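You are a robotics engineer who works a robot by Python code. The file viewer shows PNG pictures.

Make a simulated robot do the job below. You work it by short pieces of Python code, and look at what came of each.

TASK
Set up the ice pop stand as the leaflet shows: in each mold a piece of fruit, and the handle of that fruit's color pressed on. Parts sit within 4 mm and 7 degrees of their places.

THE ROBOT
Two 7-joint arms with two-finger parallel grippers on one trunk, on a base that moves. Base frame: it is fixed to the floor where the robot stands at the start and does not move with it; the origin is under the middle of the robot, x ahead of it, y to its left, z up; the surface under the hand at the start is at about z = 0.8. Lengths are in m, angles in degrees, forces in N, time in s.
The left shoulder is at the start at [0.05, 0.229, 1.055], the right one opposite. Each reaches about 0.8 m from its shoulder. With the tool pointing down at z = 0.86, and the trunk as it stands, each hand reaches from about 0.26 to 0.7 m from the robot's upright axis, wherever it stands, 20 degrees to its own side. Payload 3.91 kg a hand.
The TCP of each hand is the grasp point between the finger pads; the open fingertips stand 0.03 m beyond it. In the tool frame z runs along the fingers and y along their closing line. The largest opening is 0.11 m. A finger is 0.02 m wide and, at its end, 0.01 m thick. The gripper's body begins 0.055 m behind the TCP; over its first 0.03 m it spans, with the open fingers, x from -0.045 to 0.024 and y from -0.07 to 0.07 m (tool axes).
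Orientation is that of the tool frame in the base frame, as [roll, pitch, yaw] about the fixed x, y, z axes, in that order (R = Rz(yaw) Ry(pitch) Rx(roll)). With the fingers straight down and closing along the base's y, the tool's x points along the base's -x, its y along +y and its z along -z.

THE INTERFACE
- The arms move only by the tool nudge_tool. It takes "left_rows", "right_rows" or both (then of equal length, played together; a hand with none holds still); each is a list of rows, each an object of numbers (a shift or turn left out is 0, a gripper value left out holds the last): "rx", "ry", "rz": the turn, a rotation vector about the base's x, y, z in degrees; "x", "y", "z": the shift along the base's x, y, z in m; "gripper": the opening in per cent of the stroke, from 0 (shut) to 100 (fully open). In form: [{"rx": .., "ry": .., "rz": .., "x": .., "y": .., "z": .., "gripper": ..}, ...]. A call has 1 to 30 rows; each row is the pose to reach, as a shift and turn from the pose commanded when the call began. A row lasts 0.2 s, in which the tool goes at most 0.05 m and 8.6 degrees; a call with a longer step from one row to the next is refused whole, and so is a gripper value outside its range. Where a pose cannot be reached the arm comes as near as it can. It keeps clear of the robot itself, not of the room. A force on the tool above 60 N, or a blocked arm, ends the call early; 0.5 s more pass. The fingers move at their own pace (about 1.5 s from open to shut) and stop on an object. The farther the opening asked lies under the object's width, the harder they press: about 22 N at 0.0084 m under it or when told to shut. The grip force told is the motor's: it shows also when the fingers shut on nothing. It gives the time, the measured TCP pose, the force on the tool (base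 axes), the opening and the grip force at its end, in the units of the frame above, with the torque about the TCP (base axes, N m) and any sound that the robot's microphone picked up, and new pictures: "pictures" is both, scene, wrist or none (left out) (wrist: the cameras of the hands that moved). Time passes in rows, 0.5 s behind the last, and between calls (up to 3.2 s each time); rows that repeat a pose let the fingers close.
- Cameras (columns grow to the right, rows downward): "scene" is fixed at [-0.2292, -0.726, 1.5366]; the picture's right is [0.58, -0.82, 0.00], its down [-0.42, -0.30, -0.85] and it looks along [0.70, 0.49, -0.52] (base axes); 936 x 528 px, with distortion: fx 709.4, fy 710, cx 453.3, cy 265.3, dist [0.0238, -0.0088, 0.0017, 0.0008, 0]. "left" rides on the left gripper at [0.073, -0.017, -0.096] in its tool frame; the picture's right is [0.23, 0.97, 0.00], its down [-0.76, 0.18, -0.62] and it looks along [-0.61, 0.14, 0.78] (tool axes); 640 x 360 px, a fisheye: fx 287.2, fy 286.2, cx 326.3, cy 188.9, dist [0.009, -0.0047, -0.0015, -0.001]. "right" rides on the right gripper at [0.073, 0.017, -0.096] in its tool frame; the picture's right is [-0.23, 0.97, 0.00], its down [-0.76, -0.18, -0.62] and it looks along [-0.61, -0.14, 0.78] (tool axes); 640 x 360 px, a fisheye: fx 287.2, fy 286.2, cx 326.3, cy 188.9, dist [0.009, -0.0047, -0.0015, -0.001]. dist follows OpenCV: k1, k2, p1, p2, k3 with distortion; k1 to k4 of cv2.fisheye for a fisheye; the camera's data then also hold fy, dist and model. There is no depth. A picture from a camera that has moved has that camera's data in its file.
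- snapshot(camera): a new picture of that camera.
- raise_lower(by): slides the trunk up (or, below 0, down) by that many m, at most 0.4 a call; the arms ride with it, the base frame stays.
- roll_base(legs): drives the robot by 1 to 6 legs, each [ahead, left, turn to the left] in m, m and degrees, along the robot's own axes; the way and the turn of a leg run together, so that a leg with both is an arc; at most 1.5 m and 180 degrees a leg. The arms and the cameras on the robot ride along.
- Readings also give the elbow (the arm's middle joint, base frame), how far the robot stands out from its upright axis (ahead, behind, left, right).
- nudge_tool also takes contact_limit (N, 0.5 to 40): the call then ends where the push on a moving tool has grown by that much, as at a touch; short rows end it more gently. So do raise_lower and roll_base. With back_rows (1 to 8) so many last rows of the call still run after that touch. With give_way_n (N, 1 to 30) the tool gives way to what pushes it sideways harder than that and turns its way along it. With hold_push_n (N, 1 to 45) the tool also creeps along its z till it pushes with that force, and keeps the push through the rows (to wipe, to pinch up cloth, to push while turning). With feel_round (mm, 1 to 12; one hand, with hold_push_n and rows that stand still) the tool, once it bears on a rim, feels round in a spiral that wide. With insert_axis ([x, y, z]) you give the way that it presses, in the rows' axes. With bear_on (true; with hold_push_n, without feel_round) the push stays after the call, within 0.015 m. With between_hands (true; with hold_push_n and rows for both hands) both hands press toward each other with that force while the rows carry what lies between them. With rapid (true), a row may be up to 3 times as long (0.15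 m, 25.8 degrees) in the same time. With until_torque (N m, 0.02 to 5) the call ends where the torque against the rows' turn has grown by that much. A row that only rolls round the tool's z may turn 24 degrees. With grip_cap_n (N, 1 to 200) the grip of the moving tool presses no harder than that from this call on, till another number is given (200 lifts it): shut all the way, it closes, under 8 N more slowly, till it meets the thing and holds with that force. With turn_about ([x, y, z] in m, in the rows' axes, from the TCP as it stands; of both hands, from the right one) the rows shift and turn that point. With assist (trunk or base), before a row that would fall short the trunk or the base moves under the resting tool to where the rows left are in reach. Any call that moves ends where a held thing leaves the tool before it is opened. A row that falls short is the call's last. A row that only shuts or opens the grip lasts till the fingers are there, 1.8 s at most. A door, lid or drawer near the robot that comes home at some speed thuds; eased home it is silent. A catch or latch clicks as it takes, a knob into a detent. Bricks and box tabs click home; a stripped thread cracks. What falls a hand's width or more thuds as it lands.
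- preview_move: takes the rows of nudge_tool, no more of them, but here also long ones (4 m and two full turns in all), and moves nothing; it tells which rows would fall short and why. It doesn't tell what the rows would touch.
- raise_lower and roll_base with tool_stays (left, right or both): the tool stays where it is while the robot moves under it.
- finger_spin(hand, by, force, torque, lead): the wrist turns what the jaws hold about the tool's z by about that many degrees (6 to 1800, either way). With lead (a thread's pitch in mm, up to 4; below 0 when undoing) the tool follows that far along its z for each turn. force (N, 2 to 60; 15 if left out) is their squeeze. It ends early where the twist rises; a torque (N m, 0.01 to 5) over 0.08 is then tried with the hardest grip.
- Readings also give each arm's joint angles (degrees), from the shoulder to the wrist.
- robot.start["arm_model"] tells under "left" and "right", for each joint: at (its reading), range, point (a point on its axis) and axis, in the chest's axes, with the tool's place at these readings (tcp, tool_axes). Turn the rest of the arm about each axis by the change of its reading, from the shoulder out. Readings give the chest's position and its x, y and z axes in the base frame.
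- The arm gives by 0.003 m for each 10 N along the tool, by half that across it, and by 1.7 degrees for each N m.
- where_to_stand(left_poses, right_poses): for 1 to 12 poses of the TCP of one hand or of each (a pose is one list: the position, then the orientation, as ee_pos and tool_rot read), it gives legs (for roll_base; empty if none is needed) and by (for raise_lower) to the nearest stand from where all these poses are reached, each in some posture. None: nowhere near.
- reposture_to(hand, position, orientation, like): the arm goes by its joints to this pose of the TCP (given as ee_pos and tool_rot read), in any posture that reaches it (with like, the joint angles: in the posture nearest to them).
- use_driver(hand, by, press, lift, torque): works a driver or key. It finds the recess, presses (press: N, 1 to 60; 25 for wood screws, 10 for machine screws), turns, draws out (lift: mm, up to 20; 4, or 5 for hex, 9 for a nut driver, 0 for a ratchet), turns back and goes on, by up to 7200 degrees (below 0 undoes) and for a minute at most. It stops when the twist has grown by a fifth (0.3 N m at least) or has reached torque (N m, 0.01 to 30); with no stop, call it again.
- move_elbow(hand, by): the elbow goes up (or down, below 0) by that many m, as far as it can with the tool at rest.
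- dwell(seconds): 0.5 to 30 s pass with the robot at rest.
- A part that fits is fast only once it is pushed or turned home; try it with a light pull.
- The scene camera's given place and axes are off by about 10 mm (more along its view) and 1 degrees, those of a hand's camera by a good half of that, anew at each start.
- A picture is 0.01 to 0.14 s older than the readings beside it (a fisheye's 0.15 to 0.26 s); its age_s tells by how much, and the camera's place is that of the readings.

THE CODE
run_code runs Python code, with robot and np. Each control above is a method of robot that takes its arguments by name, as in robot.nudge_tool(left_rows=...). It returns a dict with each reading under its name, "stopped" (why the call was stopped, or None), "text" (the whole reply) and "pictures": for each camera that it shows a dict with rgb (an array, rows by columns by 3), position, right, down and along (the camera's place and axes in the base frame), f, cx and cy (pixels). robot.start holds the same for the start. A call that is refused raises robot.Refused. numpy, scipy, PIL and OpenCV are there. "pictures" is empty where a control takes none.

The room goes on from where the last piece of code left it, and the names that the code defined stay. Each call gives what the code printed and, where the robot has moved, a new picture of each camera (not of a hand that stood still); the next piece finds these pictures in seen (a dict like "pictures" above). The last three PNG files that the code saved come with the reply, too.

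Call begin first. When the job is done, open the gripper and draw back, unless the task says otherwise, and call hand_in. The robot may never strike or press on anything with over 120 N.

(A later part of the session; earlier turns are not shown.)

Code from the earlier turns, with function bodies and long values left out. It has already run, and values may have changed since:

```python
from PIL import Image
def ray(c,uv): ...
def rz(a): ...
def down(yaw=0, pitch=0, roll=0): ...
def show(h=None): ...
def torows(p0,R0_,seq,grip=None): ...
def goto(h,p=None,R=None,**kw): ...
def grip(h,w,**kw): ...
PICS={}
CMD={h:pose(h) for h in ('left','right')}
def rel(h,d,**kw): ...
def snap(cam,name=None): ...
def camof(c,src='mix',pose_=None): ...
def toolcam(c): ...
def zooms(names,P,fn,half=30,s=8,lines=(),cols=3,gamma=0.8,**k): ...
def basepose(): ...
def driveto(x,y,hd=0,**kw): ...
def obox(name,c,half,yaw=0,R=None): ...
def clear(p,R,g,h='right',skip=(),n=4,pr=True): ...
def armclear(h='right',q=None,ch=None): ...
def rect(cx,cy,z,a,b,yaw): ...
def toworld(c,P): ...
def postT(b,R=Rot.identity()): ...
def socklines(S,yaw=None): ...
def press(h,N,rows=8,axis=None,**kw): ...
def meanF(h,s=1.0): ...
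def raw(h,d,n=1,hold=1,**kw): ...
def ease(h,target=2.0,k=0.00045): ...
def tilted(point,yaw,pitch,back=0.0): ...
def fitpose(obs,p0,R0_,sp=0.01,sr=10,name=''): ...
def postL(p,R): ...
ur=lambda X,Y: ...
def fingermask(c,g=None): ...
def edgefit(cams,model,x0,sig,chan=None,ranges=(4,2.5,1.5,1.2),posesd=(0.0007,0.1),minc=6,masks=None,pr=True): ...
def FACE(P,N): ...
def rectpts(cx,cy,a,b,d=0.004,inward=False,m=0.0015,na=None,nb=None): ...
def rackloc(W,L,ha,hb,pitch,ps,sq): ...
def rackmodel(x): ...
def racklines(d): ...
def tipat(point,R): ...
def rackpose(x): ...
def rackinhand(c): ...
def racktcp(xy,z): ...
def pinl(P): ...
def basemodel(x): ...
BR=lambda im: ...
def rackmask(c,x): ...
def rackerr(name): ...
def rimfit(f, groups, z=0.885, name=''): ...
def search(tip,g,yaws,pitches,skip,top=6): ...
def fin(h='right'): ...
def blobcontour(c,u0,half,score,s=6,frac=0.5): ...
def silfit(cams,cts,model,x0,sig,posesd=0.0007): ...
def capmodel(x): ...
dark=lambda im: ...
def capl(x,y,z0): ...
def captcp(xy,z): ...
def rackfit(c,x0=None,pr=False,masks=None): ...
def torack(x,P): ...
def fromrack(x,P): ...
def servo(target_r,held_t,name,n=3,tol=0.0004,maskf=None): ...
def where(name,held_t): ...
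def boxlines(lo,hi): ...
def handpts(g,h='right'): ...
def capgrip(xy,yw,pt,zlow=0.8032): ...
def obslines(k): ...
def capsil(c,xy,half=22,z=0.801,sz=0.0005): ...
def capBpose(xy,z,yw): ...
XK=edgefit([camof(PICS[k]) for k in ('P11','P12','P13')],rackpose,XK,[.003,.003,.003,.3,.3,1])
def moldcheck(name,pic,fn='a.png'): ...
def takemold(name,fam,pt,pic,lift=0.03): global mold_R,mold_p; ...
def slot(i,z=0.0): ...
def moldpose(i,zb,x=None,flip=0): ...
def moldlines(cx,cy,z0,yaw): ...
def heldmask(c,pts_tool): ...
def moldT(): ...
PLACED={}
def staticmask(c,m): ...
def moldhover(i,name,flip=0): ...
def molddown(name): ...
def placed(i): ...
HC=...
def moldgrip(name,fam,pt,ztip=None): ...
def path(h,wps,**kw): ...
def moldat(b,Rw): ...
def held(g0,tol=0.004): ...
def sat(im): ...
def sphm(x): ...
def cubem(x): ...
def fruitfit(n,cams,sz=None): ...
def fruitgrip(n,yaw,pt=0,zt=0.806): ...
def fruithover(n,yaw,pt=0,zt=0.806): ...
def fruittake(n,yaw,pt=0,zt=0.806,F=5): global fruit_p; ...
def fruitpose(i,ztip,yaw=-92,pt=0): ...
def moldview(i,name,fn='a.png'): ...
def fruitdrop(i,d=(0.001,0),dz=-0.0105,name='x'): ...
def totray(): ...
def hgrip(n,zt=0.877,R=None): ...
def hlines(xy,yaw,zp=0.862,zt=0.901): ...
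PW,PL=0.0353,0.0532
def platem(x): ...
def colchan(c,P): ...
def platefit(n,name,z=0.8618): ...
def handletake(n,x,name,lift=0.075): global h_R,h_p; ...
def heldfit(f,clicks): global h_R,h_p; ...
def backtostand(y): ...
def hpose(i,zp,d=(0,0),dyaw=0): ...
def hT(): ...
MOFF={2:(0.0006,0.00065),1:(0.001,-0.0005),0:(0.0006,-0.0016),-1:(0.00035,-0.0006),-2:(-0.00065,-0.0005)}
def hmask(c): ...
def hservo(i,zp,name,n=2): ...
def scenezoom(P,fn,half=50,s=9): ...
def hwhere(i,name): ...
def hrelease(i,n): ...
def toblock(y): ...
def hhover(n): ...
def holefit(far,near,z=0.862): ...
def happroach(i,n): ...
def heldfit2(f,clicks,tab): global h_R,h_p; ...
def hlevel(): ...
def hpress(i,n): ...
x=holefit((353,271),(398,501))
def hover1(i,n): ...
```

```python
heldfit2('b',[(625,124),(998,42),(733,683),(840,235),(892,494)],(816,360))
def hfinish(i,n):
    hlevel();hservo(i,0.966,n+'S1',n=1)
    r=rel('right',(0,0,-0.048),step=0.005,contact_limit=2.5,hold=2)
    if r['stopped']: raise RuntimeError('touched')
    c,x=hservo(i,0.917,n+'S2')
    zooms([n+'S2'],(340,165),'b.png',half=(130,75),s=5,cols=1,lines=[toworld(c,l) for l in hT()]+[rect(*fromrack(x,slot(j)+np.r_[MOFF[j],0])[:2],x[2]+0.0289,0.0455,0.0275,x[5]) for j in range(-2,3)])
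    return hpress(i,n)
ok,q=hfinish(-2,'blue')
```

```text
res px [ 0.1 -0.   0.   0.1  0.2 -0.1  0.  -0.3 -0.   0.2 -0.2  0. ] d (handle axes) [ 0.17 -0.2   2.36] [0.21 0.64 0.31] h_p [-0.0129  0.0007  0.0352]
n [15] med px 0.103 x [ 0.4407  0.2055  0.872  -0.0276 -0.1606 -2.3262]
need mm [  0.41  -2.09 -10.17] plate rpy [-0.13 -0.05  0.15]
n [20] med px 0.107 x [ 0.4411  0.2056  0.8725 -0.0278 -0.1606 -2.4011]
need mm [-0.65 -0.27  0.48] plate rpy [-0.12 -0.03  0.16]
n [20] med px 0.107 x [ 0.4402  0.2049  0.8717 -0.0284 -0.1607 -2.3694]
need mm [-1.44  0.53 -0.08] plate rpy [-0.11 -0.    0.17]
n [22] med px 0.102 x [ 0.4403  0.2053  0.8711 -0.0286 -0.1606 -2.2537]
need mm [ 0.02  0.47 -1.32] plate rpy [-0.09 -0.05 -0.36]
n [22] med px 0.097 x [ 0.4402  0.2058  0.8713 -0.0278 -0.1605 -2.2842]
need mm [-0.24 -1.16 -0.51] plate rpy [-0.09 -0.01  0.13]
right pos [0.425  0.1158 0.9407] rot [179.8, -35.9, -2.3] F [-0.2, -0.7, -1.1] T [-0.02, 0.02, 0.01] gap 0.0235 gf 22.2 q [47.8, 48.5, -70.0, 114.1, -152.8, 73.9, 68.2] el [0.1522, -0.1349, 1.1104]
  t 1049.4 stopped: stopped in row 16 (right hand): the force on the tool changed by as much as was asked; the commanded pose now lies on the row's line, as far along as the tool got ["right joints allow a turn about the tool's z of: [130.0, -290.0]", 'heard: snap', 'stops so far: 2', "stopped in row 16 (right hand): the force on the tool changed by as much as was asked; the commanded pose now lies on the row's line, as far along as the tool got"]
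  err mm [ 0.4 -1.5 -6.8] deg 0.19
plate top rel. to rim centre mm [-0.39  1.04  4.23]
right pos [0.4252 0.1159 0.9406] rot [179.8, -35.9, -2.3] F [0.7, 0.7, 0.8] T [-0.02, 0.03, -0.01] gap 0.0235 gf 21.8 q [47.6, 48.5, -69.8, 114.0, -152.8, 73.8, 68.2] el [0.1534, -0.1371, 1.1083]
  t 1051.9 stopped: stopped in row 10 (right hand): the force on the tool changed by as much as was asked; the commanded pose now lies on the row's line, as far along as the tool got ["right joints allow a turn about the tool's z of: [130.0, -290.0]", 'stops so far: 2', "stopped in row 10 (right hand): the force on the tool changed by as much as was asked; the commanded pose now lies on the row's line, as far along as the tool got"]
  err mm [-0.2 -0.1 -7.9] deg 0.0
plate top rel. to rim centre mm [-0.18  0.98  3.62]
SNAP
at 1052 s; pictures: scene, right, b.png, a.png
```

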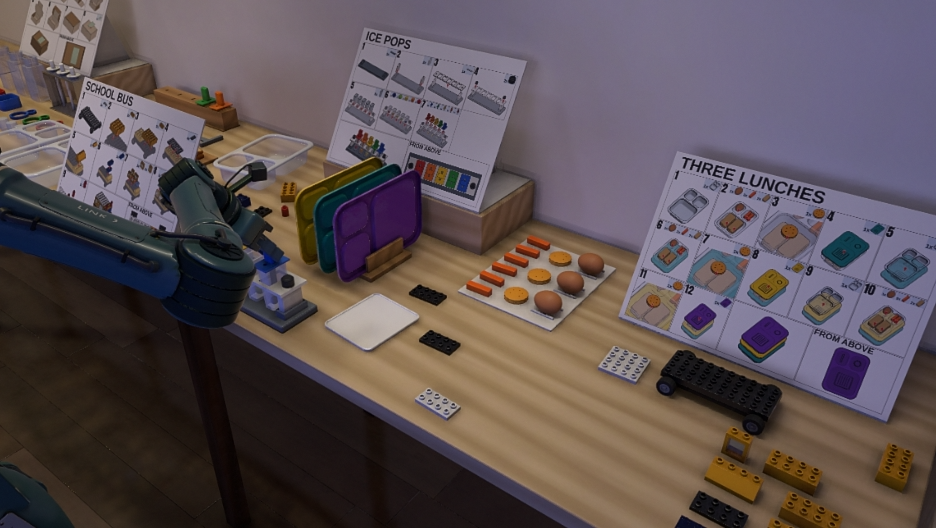

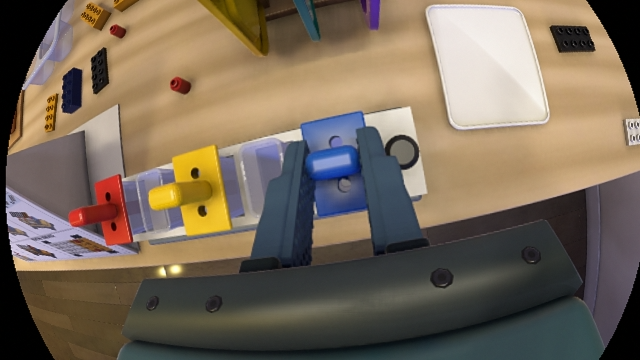

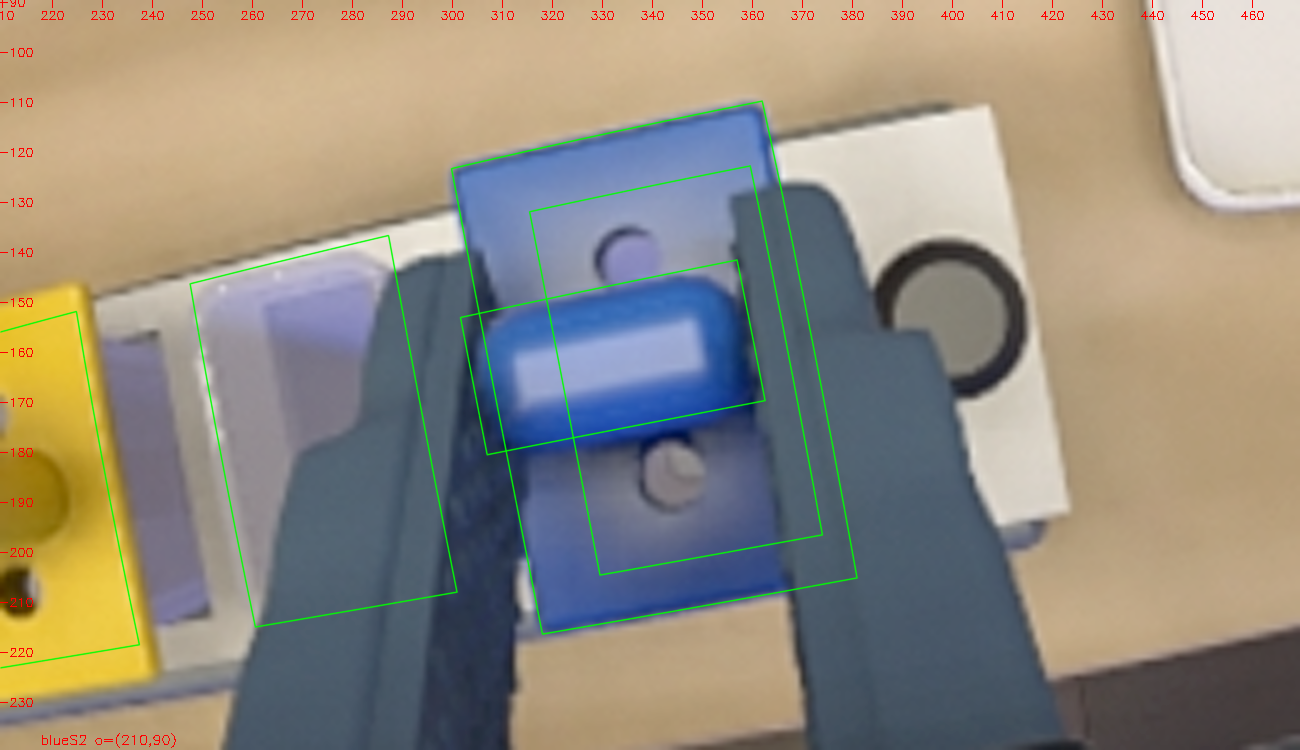

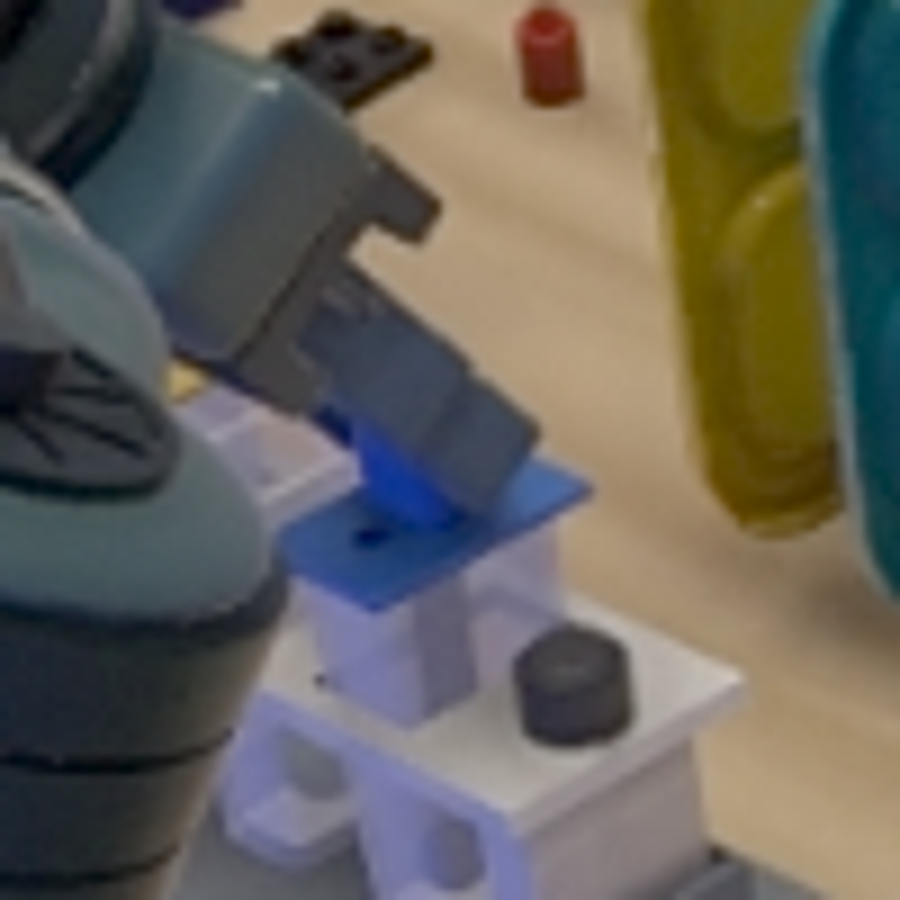

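```python
hrelease(-2,'blue');Image.fromarray(PICS['bluedone']['rgb']).save('b.png')
toblock(1.28)
def hhover(n):
    p,R=hgrip(n)
    goto('right',[0.80,1.14,1.10],R,grip=55);armclear()
    goto('right',[0.92,p[1]+0.06,1.05],R);armclear()
    goto('right',p+[0,0,0.10],R);armclear()
    goto('right',p+[0,0,0.05],R,hold=3,step=0.02);armclear();snap('right',n+'H');show('right')
    zooms([n+'H'],np.r_[HC[n],0.87],'a.png',half=(55,55),s=7,cols=1,lines=hlines(HC[n],-2.1,0.862,0.898))
hhover('green')
```

```text
right pos [0.4251 0.1161 0.9403] rot [179.9, -35.8, -2.3] F [0.4, 0.3, -0.2] T [0.0, -0.01, -0.02] gap 0.0332 gf 0.0 q [47.6, 48.5, -69.8, 114.0, -152.8, 73.8, 68.2] el [0.1534, -0.1371, 1.1083]
  t 1052.6 stopped: None ["right joints allow a turn about the tool's z of: [130.0, -290.0]", 'stops so far: 2']
base [-0.0573  1.2762  0.4   ] out [0.503, 0.295, 0.691, 0.523] chest [-0.0546, 1.2745, 1.2518] stopped None ['stops so far: 2']
base [ 0.0433  1.2761 30.6   ] out [0.503, 0.295, 0.69, 0.524] chest [0.0458, 1.2777, 1.2512] stopped None ['stops so far: 2']
base [ 0.1527  1.2821 30.3   ] out [0.503, 0.295, 0.691, 0.524] chest [0.1507, 1.2826, 1.2514] stopped None ['stops so far: 2']
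arm clear right [(181, 'upper', 'bus'), (186, 'fore', 'bus'), (273, 'upper', 'busback')]
arm clear right [(111, 'upper', 'bus'), (116, 'fore', 'bus'), (209, 'upper', 'busback')]
arm clear right [(108, 'upper', 'bus'), (113, 'fore', 'bus'), (167, 'fore', 'wall')]
arm clear right [(114, 'upper', 'bus'), (119, 'fore', 'bus'), (121, 'fore', 'wall')]
arm clear right [(115, 'upper', 'bus'), (120, 'fore', 'bus'), (121, 'fore', 'wall')]
right pos [0.9662 0.9696 0.9523] rot [-179.9, -35.0, -2.1] F [0.2, 0.6, 0.4] T [-0.01, 0.01, 0.0] gap 0.0602 gf 0.2 q [51.9, 60.4, -50.1, 42.3, -113.2, 46.2, 12.5] el [0.5633, 0.957, 1.1637]
  t 1076.8 stopped: None ["right joints allow a turn about the tool's z of: [160.0, -180.0]", 'stops so far: 2']
at 1077 s; pictures: scene, right, left, b.png, a.png
```

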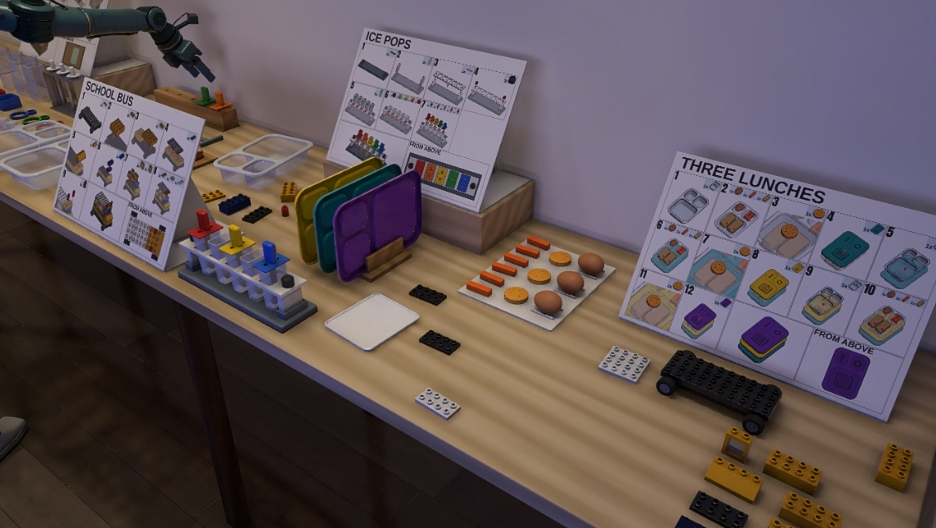

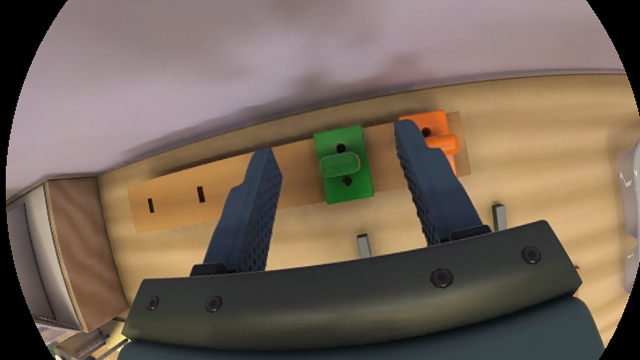

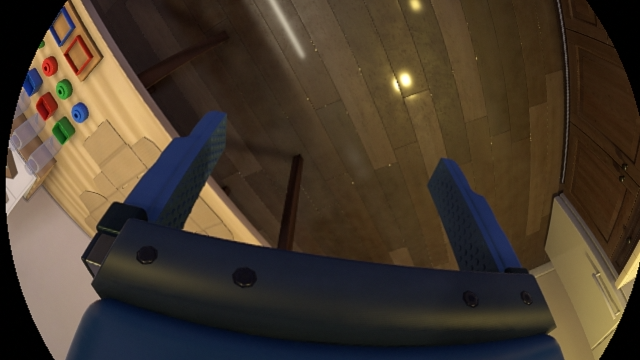

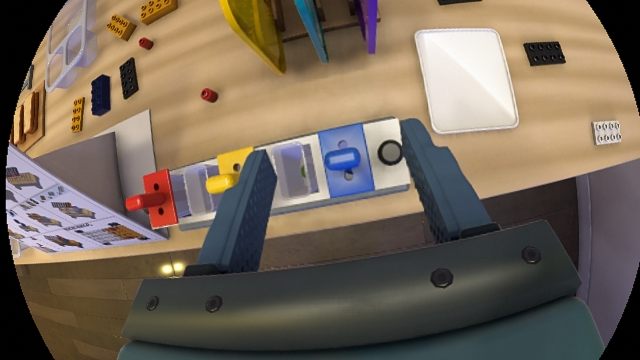

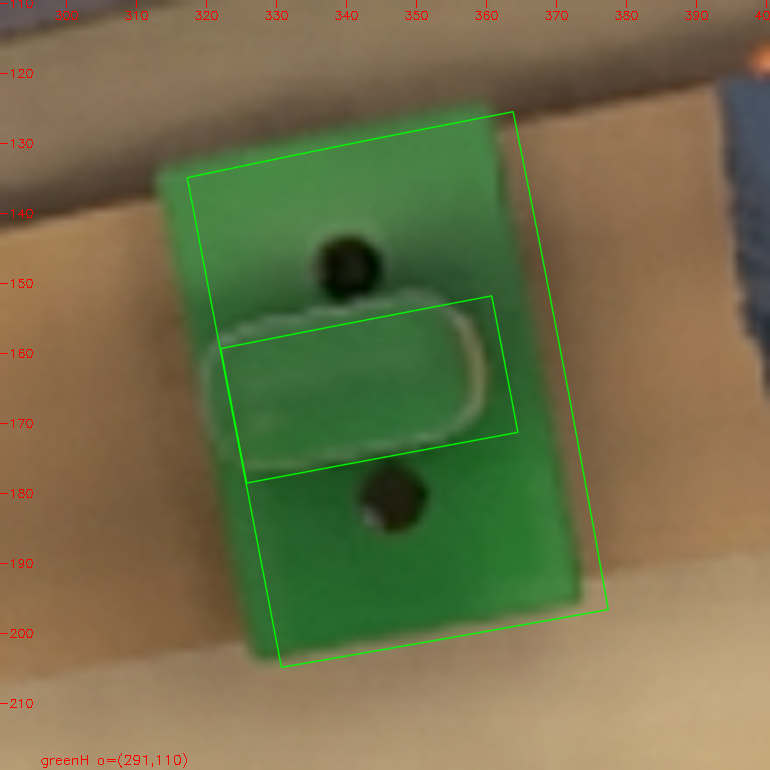

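```python
x=holefit((348,268),(393,498))
handletake('green',x,'greenH')
def backtostand(y):
    rel('right',(0,0,0.03),step=0.01);p,R=CMD['right']
    b=basepose();R30=rz(b[2]);pt=np.r_[b[:2],0]+R30.apply([0.48,-0.2,1.13])
    goto('right',[0.92,p[1]+0.06,1.06],R,step=0.02);armclear()
    goto('right',[0.80,1.14,1.11],R,step=0.02);armclear()
    goto('right',pt,down(-182+b[2],-35),step=0.02);armclear()
    driveto(0.04,b[1],b[2]);driveto(0.04,b[1],0.9);driveto(-0.06,b[1],0.9);held(0.0233)
    driveto(-0.06,y,0.9);held(0.0233);show('right')
backtostand(0.365);hover1(-1,'green')
```

```text
[ 0.9765  0.9715  0.862  -1.9072] 0.024591439937480183
move [ -0.9   2.4 -53.4]
right pos [0.965  0.9739 0.898 ] rot [-179.8, -35.0, -2.2] F [0.6, 0.0, -0.8] T [-0.02, 0.01, -0.02] gap 0.0234 gf 22.3 q [50.0, 54.2, -49.9, 32.4, -111.1, 39.7, 7.2] el [0.5686, 0.9806, 1.1401]
  t 1080.9 stopped: None ["right joints allow a turn about the tool's z of: [170.0, -180.0]", 'stops so far: 2']
right pos [0.965  0.9739 0.898 ] rot [-179.8, -35.0, -2.2] F [0.1, -0.2, 0.2] T [0.03, -0.01, 0.02] gap 0.0234 gf 22.3 q [50.0, 54.2, -49.9, 32.4, -111.1, 39.7, 7.2] el [0.5686, 0.9806, 1.1401]
  t 1081.4 stopped: None ['stops so far: 2']
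plate in tool [-0.0115  0.0016  0.0365]
right pos [0.9647 0.9721 0.9723] rot [-179.9, -34.9, -2.2] F [0.7, 0.3, -0.4] T [0.02, 0.02, 0.0] gap 0.0234 gf 22.0 q [53.0, 62.5, -50.4, 46.2, -114.1, 49.0, 14.9] el [0.5622, 0.9512, 1.1714]
  t 1084.9 stopped: None ["right joints allow a turn about the tool's z of: [160.0, -190.0]", 'stops so far: 2']
arm clear right [(109, 'upper', 'bus'), (114, 'fore', 'bus'), (168, 'fore', 'wall')]
arm clear right [(113, 'upper', 'bus'), (118, 'fore', 'bus'), (211, 'upper', 'busback')]
arm clear right [(185, 'upper', 'bus'), (190, 'fore', 'bus'), (276, 'upper', 'busback')]
base [ 0.0404  1.284  30.3   ] out [0.508, 0.295, 0.691, 0.521] chest [0.0372, 1.2821, 1.2493] stopped None ['stops so far: 2']
base [0.0383 1.2804 0.8   ] out [0.508, 0.295, 0.691, 0.521] chest [0.0377, 1.2824, 1.2493] stopped None ['stops so far: 2']
base [-0.0635  1.2839  1.1   ] out [0.509, 0.295, 0.69, 0.521] chest [-0.0631, 1.2828, 1.2494] stopped None ['stops so far: 2']
gap 0.0233
base [-0.0586  0.3676  1.3   ] out [0.509, 0.295, 0.691, 0.521] chest [-0.0595, 0.3694, 1.2493] stopped None ['stops so far: 2']
gap 0.0233
right pos [0.4266 0.1753 1.1294] rot [179.8, -35.1, -0.8] F [0.0, -0.4, -0.9] T [0.0, -0.03, -0.03] gap 0.0233 gf 22.1 q [67.8, 49.0, -56.4, 122.8, -126.8, 97.2, 62.4] el [0.2043, -0.0788, 1.1764]
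  t 1106.8 stopped: None ['stops so far: 2']
clear mm [(-2, 'finger', 'ht0'), (2, 'finger', 'ht-2'), (4, 'finger', 'hp-2'), (4, 'finger', 'hp0')]
arm clear right [(238, 'fore', 'ht-2'), (241, 'fore', 'ht0'), (262, 'fore', 'hp-2')]
at 1110 s; pictures: scene, right, left, b.png
```

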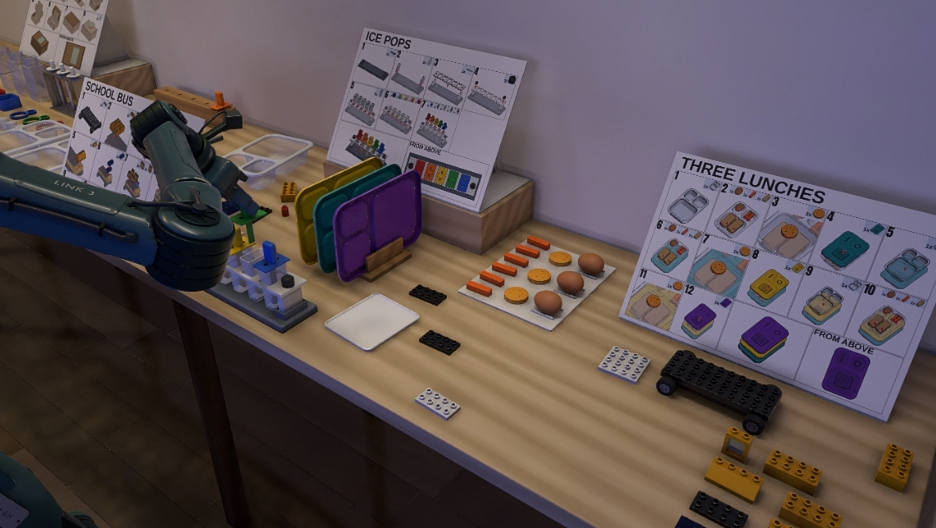

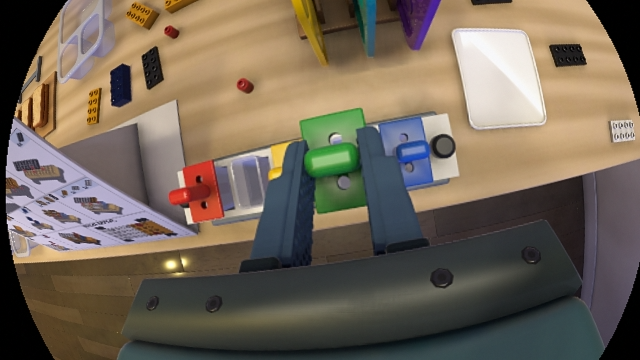

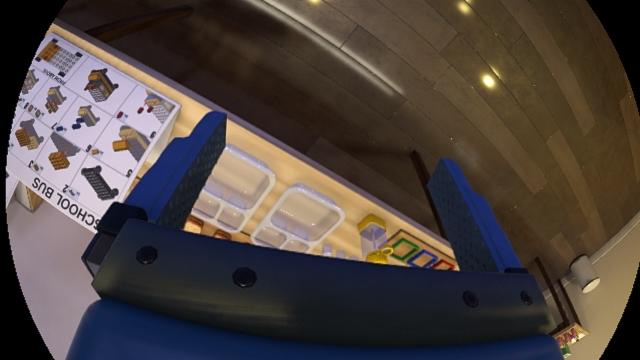

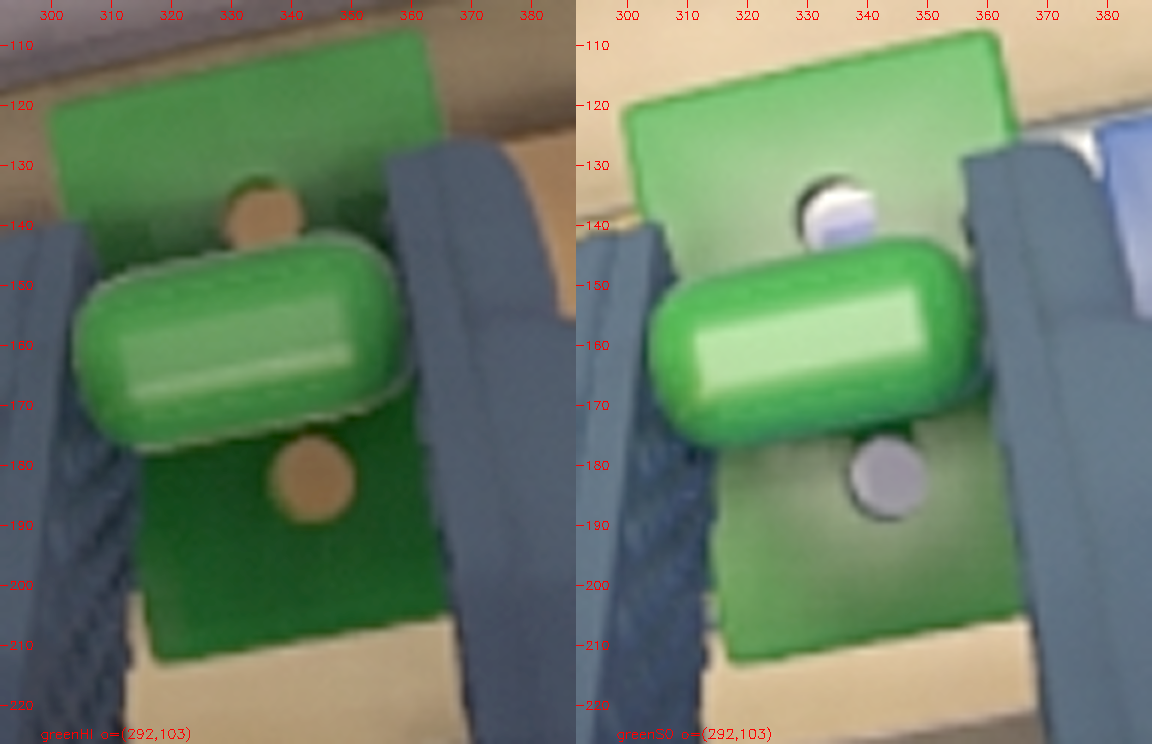

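```python
heldfit2('b',[(620,108),(998,25),(728,668),(837,216),(888,477)],(810,342))
c=camof(PICS['greenS0']);tc=toolcam(c)
def onx(u,x0):
    r=ray(tc,np.array(u,float));o=tc['position'];return o+r*(x0-o[0])/r[0]
for u in ((395,156),(384,155),(376,128),(403,186),(418,238),(269,179),(281,175),(287,147),(259,220),(252,258)): print(u,(onx(u,0.010)*1000).round(1))
p,R=hpose(-1,0.904,d=MOFF[-1]);clear(p,R,0.0233,skip=('m-1',));clear(p,R,0.0275,skip=('m-1',))
zooms(['greenS0'],(335,190),'a.png',half=(100,80),s=5,cols=1)
```

```text
res px [ 0.2 -0.4 -0.3  0.   0.2 -0.1 -0.  -0.   0.   0.4 -0.1 -0. ] d (handle axes) [-0.29  0.91  1.14] [0.09 0.53 0.02] h_p [-0.0111  0.0007  0.0354]
(395, 156) [10.  26.3 -1.6]
(384, 155) [10.  22.3  0.5]
(376, 128) [10.  22.4 24.2]
(403, 186) [ 10.   25.6 -20.3]
(418, 238) [ 10.   25.4 -43.7]
(269, 179) [ 10.  -25.7  -0.6]
(281, 175) [ 10.  -20.5   0.6]
(287, 147) [ 10.  -20.7  23.6]
(259, 220) [ 10.  -25.4 -24.8]
(252, 258) [ 10.  -24.7 -41.8]
clear mm [(4, 'finger', 'ht0'), (5, 'finger', 'hp0'), (7, 'finger', 'hp-2'), (7, 'finger', 'ht-2')]
clear mm [(2, 'finger', 'ht0'), (3, 'finger', 'hp0'), (5, 'finger', 'hp-2'), (5, 'finger', 'ht-2')]
at 1110 s; pictures: a.png
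```

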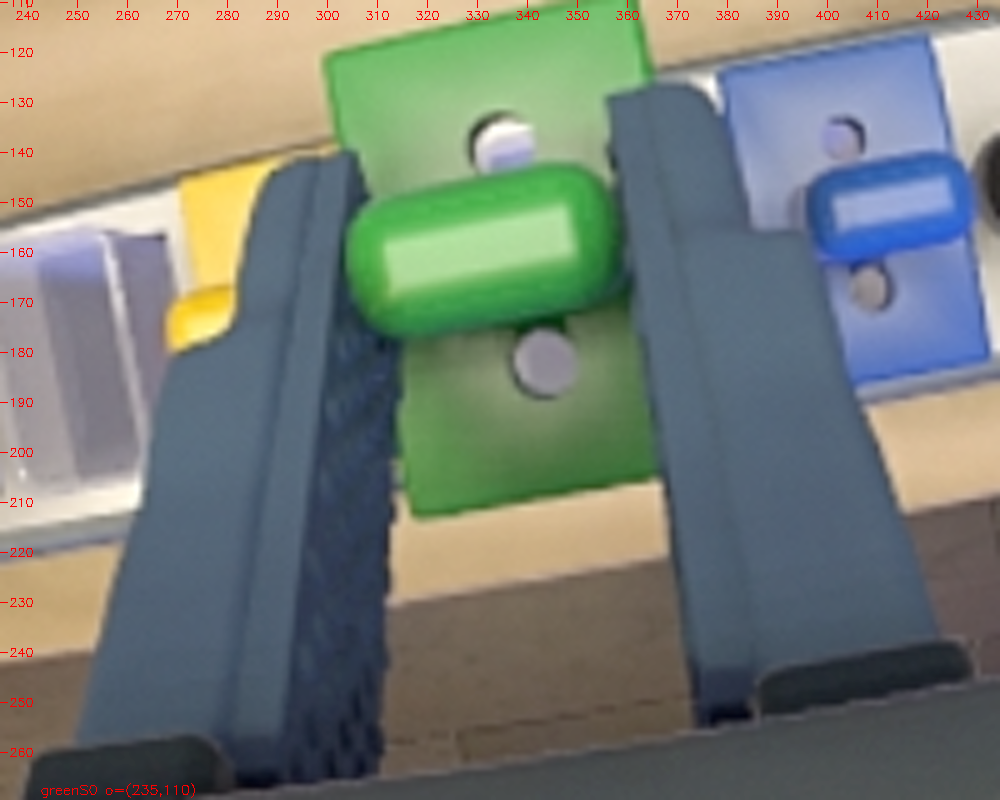

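```python
ok,q=hfinish(-1,'green')
```

```text
n [23] med px 0.075 x [ 0.4409  0.2062  0.8724 -0.0274 -0.1609 -2.2838]
need mm [ -0.36  -2.13 -10.58] plate rpy [0.01 0.01 0.07]
n [27] med px 0.089 x [ 0.441   0.2045  0.872  -0.0281 -0.1604 -2.2674]
need mm [-0.36 -0.63 -0.08] plate rpy [ 0.01 -0.    0.07]
n [25] med px 0.104 x [ 0.4415  0.2053  0.8716 -0.0281 -0.1607 -2.2855]
need mm [-0.16 -0.91 -0.97] plate rpy [-0.01  0.04  0.03]
n [24] med px 0.145 x [ 0.4406  0.2058  0.8718 -0.0281 -0.1604 -2.2821]
need mm [ 0.84  0.35 -0.17] plate rpy [-0.02 -0.05  0.02]
n [24] med px 0.107 x [ 0.4406  0.206   0.8714 -0.0277 -0.1602 -2.2956]
need mm [-0.61  0.52 -0.38] plate rpy [ 0.03 -0.01  0.06]
right pos [0.4286 0.16   0.9439] rot [-179.9, -35.6, -2.3] F [-0.4, -1.2, -0.8] T [-0.02, -0.01, -0.04] gap 0.0232 gf 22.3 q [46.9, 51.7, -67.9, 116.0, -151.0, 73.8, 67.6] el [0.1591, -0.0877, 1.1128]
  t 1119.3 stopped: stopped in row 12 (right hand): the force on the tool changed by as much as was asked; the commanded pose now lies on the row's line, as far along as the tool got ["right joints allow a turn about the tool's z of: [130.0, -280.0]", 'heard: snap', 'stops so far: 2', "stopped in row 12 (right hand): the force on the tool changed by as much as was asked; the commanded pose now lies on the row's line, as far along as the tool got"]
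  err mm [ -0.7  -0.6 -12.2] deg 0.17
plate top rel. to rim centre mm [0.96 0.35 7.73]
right pos [0.4285 0.1606 0.9423] rot [180.0, -36.1, -2.2] F [-0.8, 0.6, 1.9] T [-0.02, -0.06, -0.02] gap 0.0232 gf 21.8 q [46.5, 51.8, -67.9, 116.4, -152.0, 73.7, 68.1] el [0.1551, -0.0862, 1.1086]
  t 1121.8 stopped: stopped in row 10 (right hand): the force on the tool changed by as much as was asked; the commanded pose now lies on the row's line, as far along as the tool got ["right joints allow a turn about the tool's z of: [130.0, -280.0]", 'stops so far: 2', "stopped in row 10 (right hand): the force on the tool changed by as much as was asked; the commanded pose now lies on the row's line, as far along as the tool got"]
  err mm [ 0.1 -0.6 -6.4] deg 0.51
plate top rel. to rim centre mm [0.37 0.86 7.81]
SNAP
at 1122 s; pictures: scene, right, b.png, a.png
```

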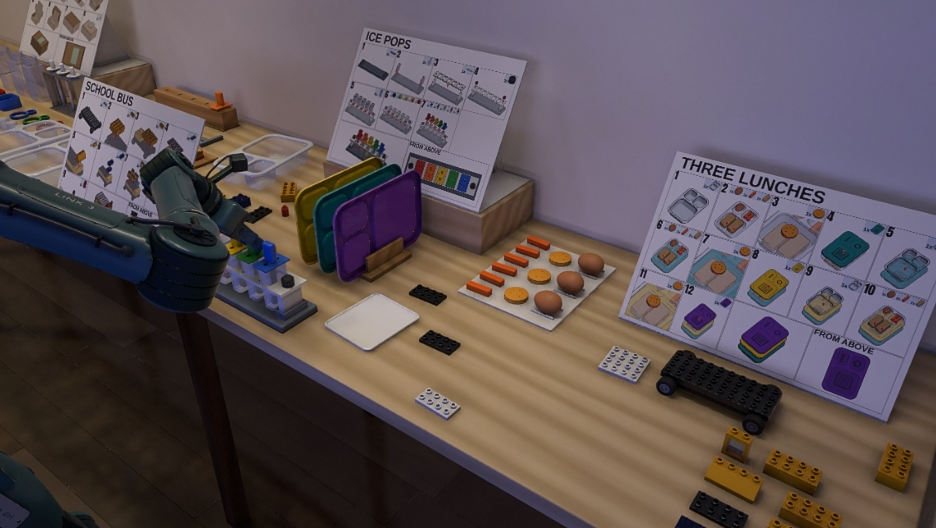

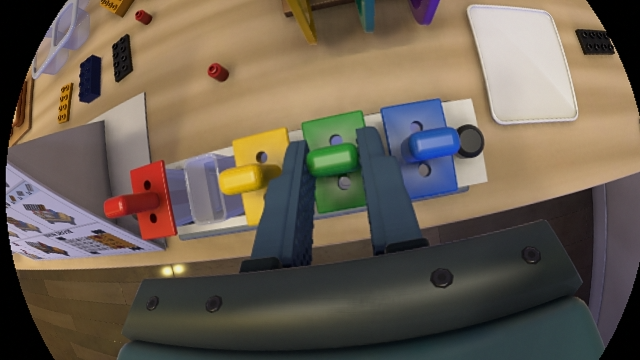

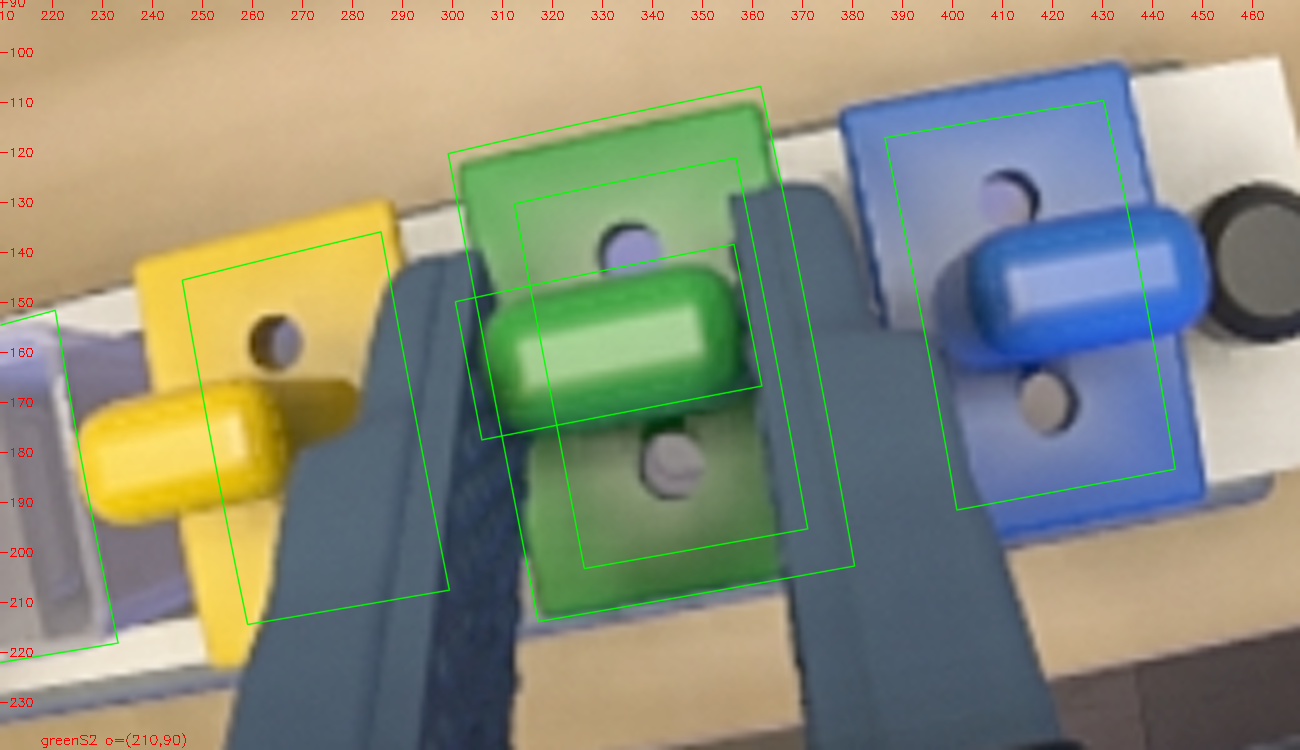

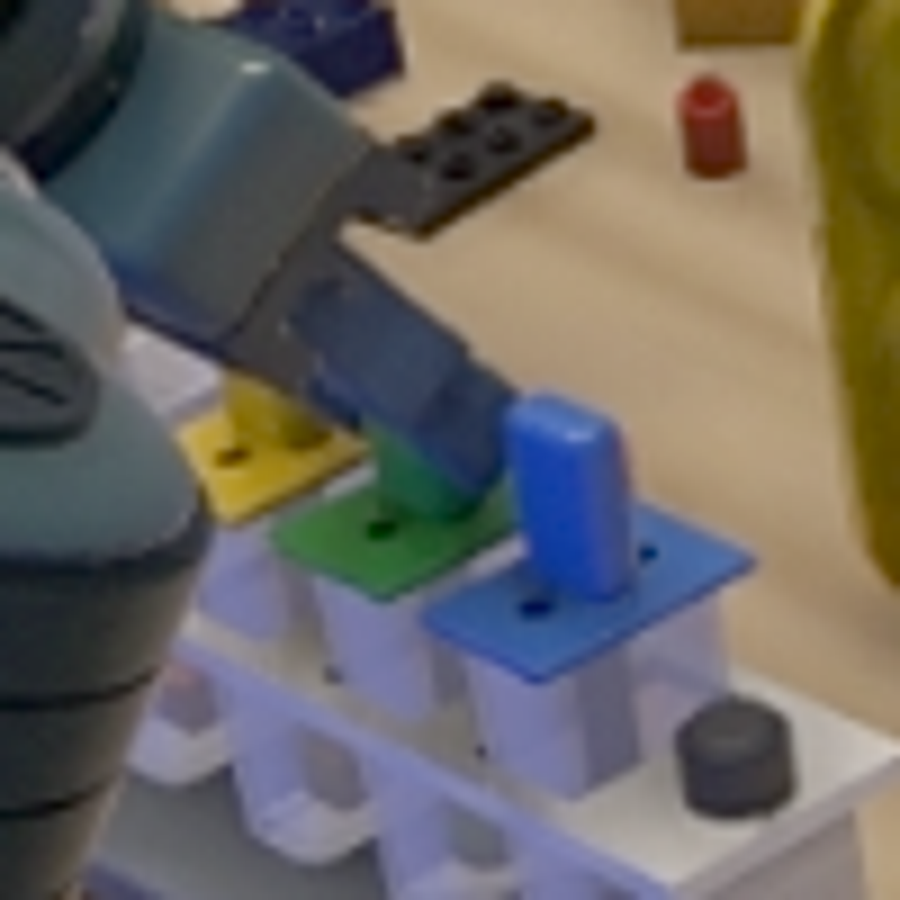

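```python
def hrelease(i,n,g=0.0285):
    grip('right',g);r=rel('right',(-0.003,0,0.045),step=0.005,hold=1,contact_limit=4)
    if r['stopped']: raise RuntimeError('touched')
    xy=fromrack(XK,np.array(slot(i))+np.r_[MOFF[i],0])[:2]
    PLACED['h%d'%i]=np.vstack([rect(*xy,0.904,PL,PW,XK[5]),rect(*xy,0.940,0.012,0.024,XK[5]),rect(*xy,0.8716,0.043,0.026,XK[5])])
    obox('hp%d'%i,(*xy,0.903),(PL/2,PW/2,0.002),XK[5]);obox('ht%d'%i,(*xy,0.923),(0.006,0.012,0.018),XK[5])
    rel('right',(0,0,0.02),grip=100,hold=6);snap('right',n+'done')
hrelease(-1,'green')
# side view from the front: camera low, looking along +x
Rs=down(-182,-95);ps=np.array([0.345,0.19,0.86])
for Rt,pt in ((down(-182,-80),[0.36,0.19,0.90]),(Rs,ps)):
    clear(np.array(pt),Rt,0.11);print(robot.preview_move(right_rows=torows(*CMD['right'],[(np.array(pt),Rt)],None))['text'][:400])
print(robot.where_to_stand(right_poses=[list(ps)+list(Rs.as_euler('xyz',degrees=True))])['text'])
```

```text
right pos [0.4276 0.1596 0.9415] rot [-179.9, -35.4, -2.3] F [-0.5, -0.4, 0.5] T [0.01, -0.03, 0.02] gap 0.028 gf 0.1 q [46.7, 51.8, -67.8, 116.0, -150.9, 73.7, 67.5] el [0.1538, -0.0895, 1.1086]
  t 1122.3 stopped: None ["right joints allow a turn about the tool's z of: [130.0, -280.0]", 'stops so far: 2']
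clear mm [(21, 'finger', 'hp-2'), (25, 'finger', 'hp-1'), (26, 'finger', 'm-2'), (26, 'finger', 'm1')]
right hand would fall short: row 1 (row 1: joint 5 at its end (1 is at the shoulder); short by 0.095 m and 32.0 degrees; another posture of the arm reaches the last pose; with assist the robot looks for a place from which the rows are in reach)
clear mm [(36, 'finger', 'rack'), (41, 'finger', 'm-2'), (42, 'finger', 'm1'), (45, 'finger', 'm-1')]
right hand would fall short: row 1 (row 1: joint 5 at its end (1 is at the shoulder); short by 0.136 m and 47.0 degrees; another posture of the arm reaches the last pose; with assist the robot looks for a place from which the rows are in reach)
legs: []
by: 0.0
at 1126 s; pictures: scene, right
```

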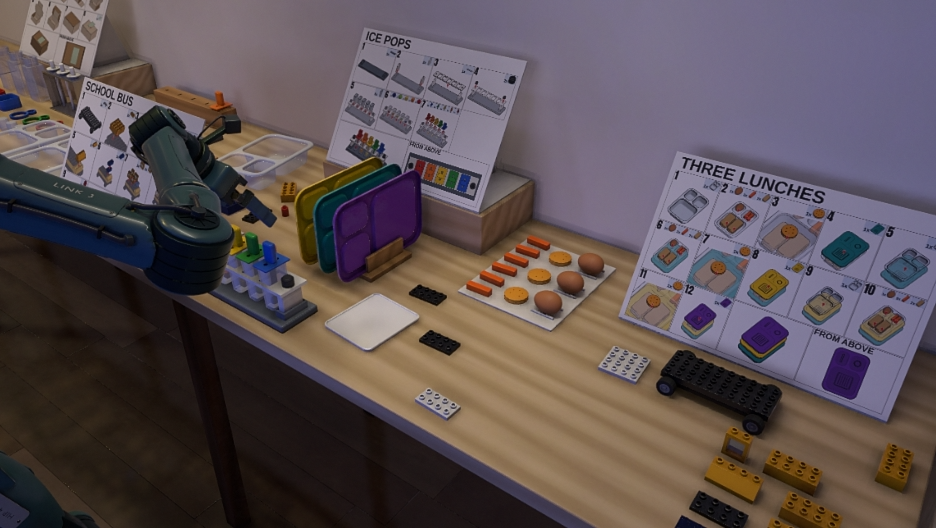

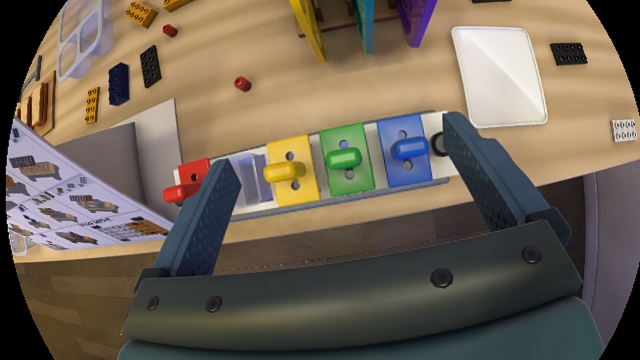

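```python
toblock(1.26)
hhover('orange')
p,R=hgrip('orange',0.874);print(robot.preview_move(right_rows=torows(*CMD['right'],[(p,R)],None))['text'][:300])
```

```text
base [-0.0566  1.259   1.    ] out [0.504, 0.295, 0.691, 0.529] chest [-0.0558, 1.2567, 1.2491] stopped None ['stops so far: 2']
base [ 0.0414  1.2581 29.7   ] out [0.504, 0.295, 0.69, 0.529] chest [0.0417, 1.2581, 1.249] stopped None ['stops so far: 2']
base [ 0.1511  1.2607 29.8   ] out [0.503, 0.295, 0.691, 0.529] chest [0.1487, 1.2586, 1.2488] stopped None ['stops so far: 2']
arm clear right [(150, 'upper', 'bus'), (155, 'fore', 'bus'), (245, 'upper', 'busback')]
arm clear right [(94, 'upper', 'bus'), (99, 'fore', 'bus'), (194, 'upper', 'busback')]
arm clear right [(90, 'upper', 'bus'), (95, 'fore', 'bus'), (163, 'fore', 'wall')]
arm clear right [(93, 'upper', 'bus'), (97, 'fore', 'bus'), (121, 'fore', 'wall')]
arm clear right [(91, 'upper', 'bus'), (94, 'fore', 'bus'), (121, 'fore', 'wall')]
right pos [0.9629 0.9041 0.952 ] rot [179.8, -35.0, -2.0] F [0.4, -0.6, 0.9] T [0.0, 0.0, 0.0] gap 0.0601 gf 0.0 q [54.7, 61.5, -52.6, 36.2, -106.2, 45.4, 3.6] el [0.5589, 0.9265, 1.1622]
  t 1146.8 stopped: None ["right joints allow a turn about the tool's z of: [170.0, -170.0]", 'stops so far: 2']
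every row is in reach
at 1147 s; pictures: scene, right, left, a.png
```

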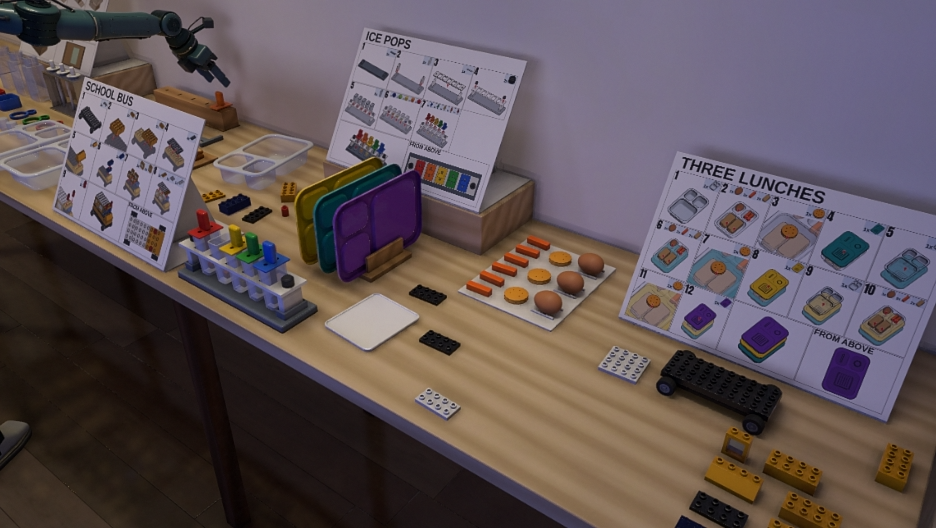

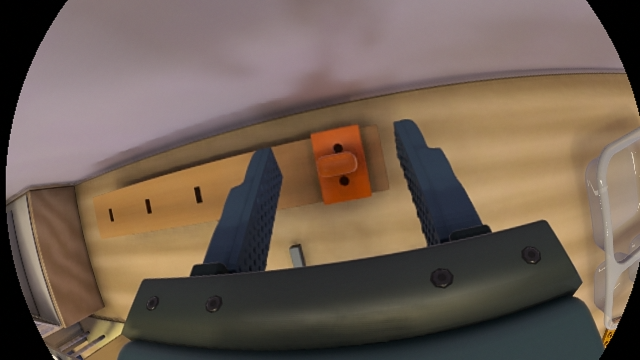

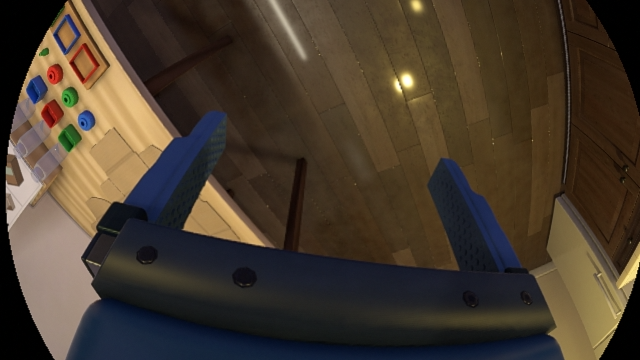

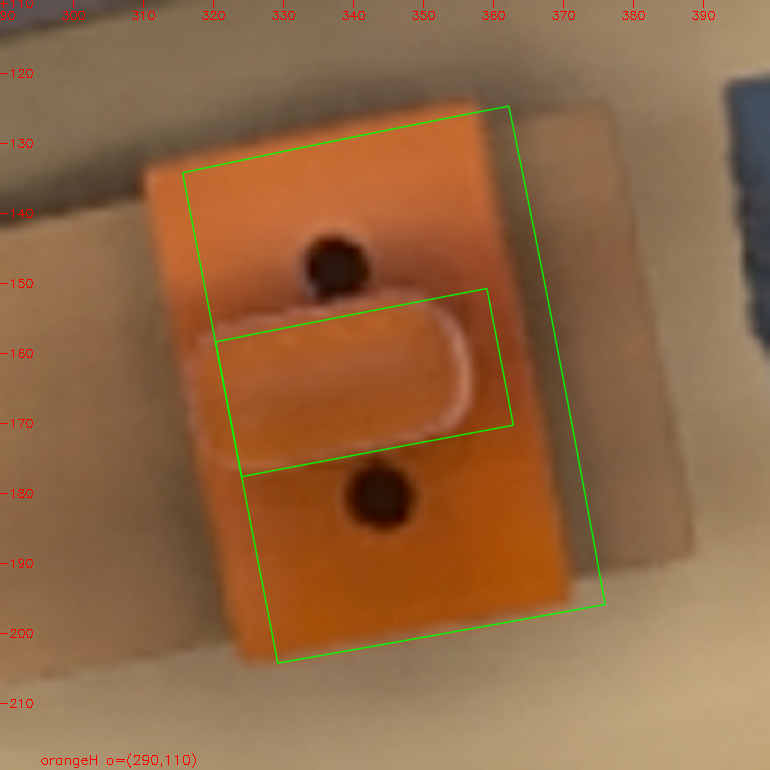

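```python
x=holefit((336,267),(380,497))
handletake('orange',x,'orangeH')
backtostand(0.455);hover1(1,'orange')
```

```text
[ 0.9739  0.9075  0.862  -2.2465] 0.02454341921121797
move [ -0.3   4.  -52.9]
right pos [0.9629 0.9093 0.8973] rot [179.9, -35.0, -1.9] F [0.0, -1.1, -0.2] T [-0.02, 0.0, 0.01] gap 0.0234 gf 22.3 q [52.5, 53.9, -49.7, 24.5, -104.3, 39.4, -4.1] el [0.5691, 0.957, 1.1404]
  t 1150.9 stopped: None ["right joints allow a turn about the tool's z of: [180.0, -170.0]", 'stops so far: 2']
right pos [0.9629 0.9093 0.8973] rot [179.8, -35.0, -1.9] F [0.7, -1.2, 0.3] T [-0.06, -0.03, -0.04] gap 0.0234 gf 21.7 q [52.5, 53.9, -49.7, 24.5, -104.3, 39.4, -4.1] el [0.5691, 0.957, 1.1404]
  t 1151.4 stopped: None ['stops so far: 2']
plate in tool [-0.0114  0.0016  0.0358]
right pos [0.9616 0.909  0.9727] rot [179.8, -35.0, -2.0] F [0.4, -0.3, -0.6] T [0.02, 0.03, 0.01] gap 0.0234 gf 21.1 q [54.8, 63.6, -51.6, 41.4, -108.8, 48.1, 7.4] el [0.5552, 0.9169, 1.1694]
  t 1154.8 stopped: None ["right joints allow a turn about the tool's z of: [170.0, -180.0]", 'stops so far: 2']
arm clear right [(93, 'upper', 'bus'), (98, 'fore', 'bus'), (165, 'fore', 'wall')]
arm clear right [(95, 'upper', 'bus'), (100, 'fore', 'bus'), (196, 'upper', 'busback')]
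arm clear right [(159, 'upper', 'bus'), (164, 'fore', 'bus'), (252, 'upper', 'busback')]
base [ 0.0315  1.2561 30.    ] out [0.509, 0.295, 0.69, 0.52] chest [0.0345, 1.2561, 1.2471] stopped None ['stops so far: 2']
base [0.0471 1.2612 1.    ] out [0.509, 0.295, 0.691, 0.519] chest [0.0431, 1.2615, 1.2478] stopped None ['stops so far: 2']
base [-0.0628  1.2621  1.2   ] out [0.509, 0.295, 0.691, 0.52] chest [-0.065, 1.2599, 1.2478] stopped None ['stops so far: 2']
gap 0.0234
base [-0.0603  0.4397  1.3   ] out [0.509, 0.295, 0.691, 0.52] chest [-0.0617, 0.439, 1.2477] stopped None ['stops so far: 2']
gap 0.0234
right pos [0.4254 0.2493 1.1288] rot [179.9, -35.1, -0.8] F [0.0, 0.2, -0.9] T [-0.03, -0.01, 0.02] gap 0.0234 gf 21.9 q [67.3, 48.5, -55.9, 122.8, -127.4, 97.6, 62.4] el [0.2023, -0.0061, 1.1733]
  t 1177.2 stopped: None ['stops so far: 2']
clear mm [(0, 'finger', 'ht2'), (3, 'finger', 'ht0'), (4, 'finger', 'hp2'), (5, 'finger', 'hp0')]
arm clear right [(231, 'fore', 'bus'), (235, 'fore', 'ht0'), (236, 'fore', 'ht-1')]
at 1180 s; pictures: scene, right, left, b.png
```

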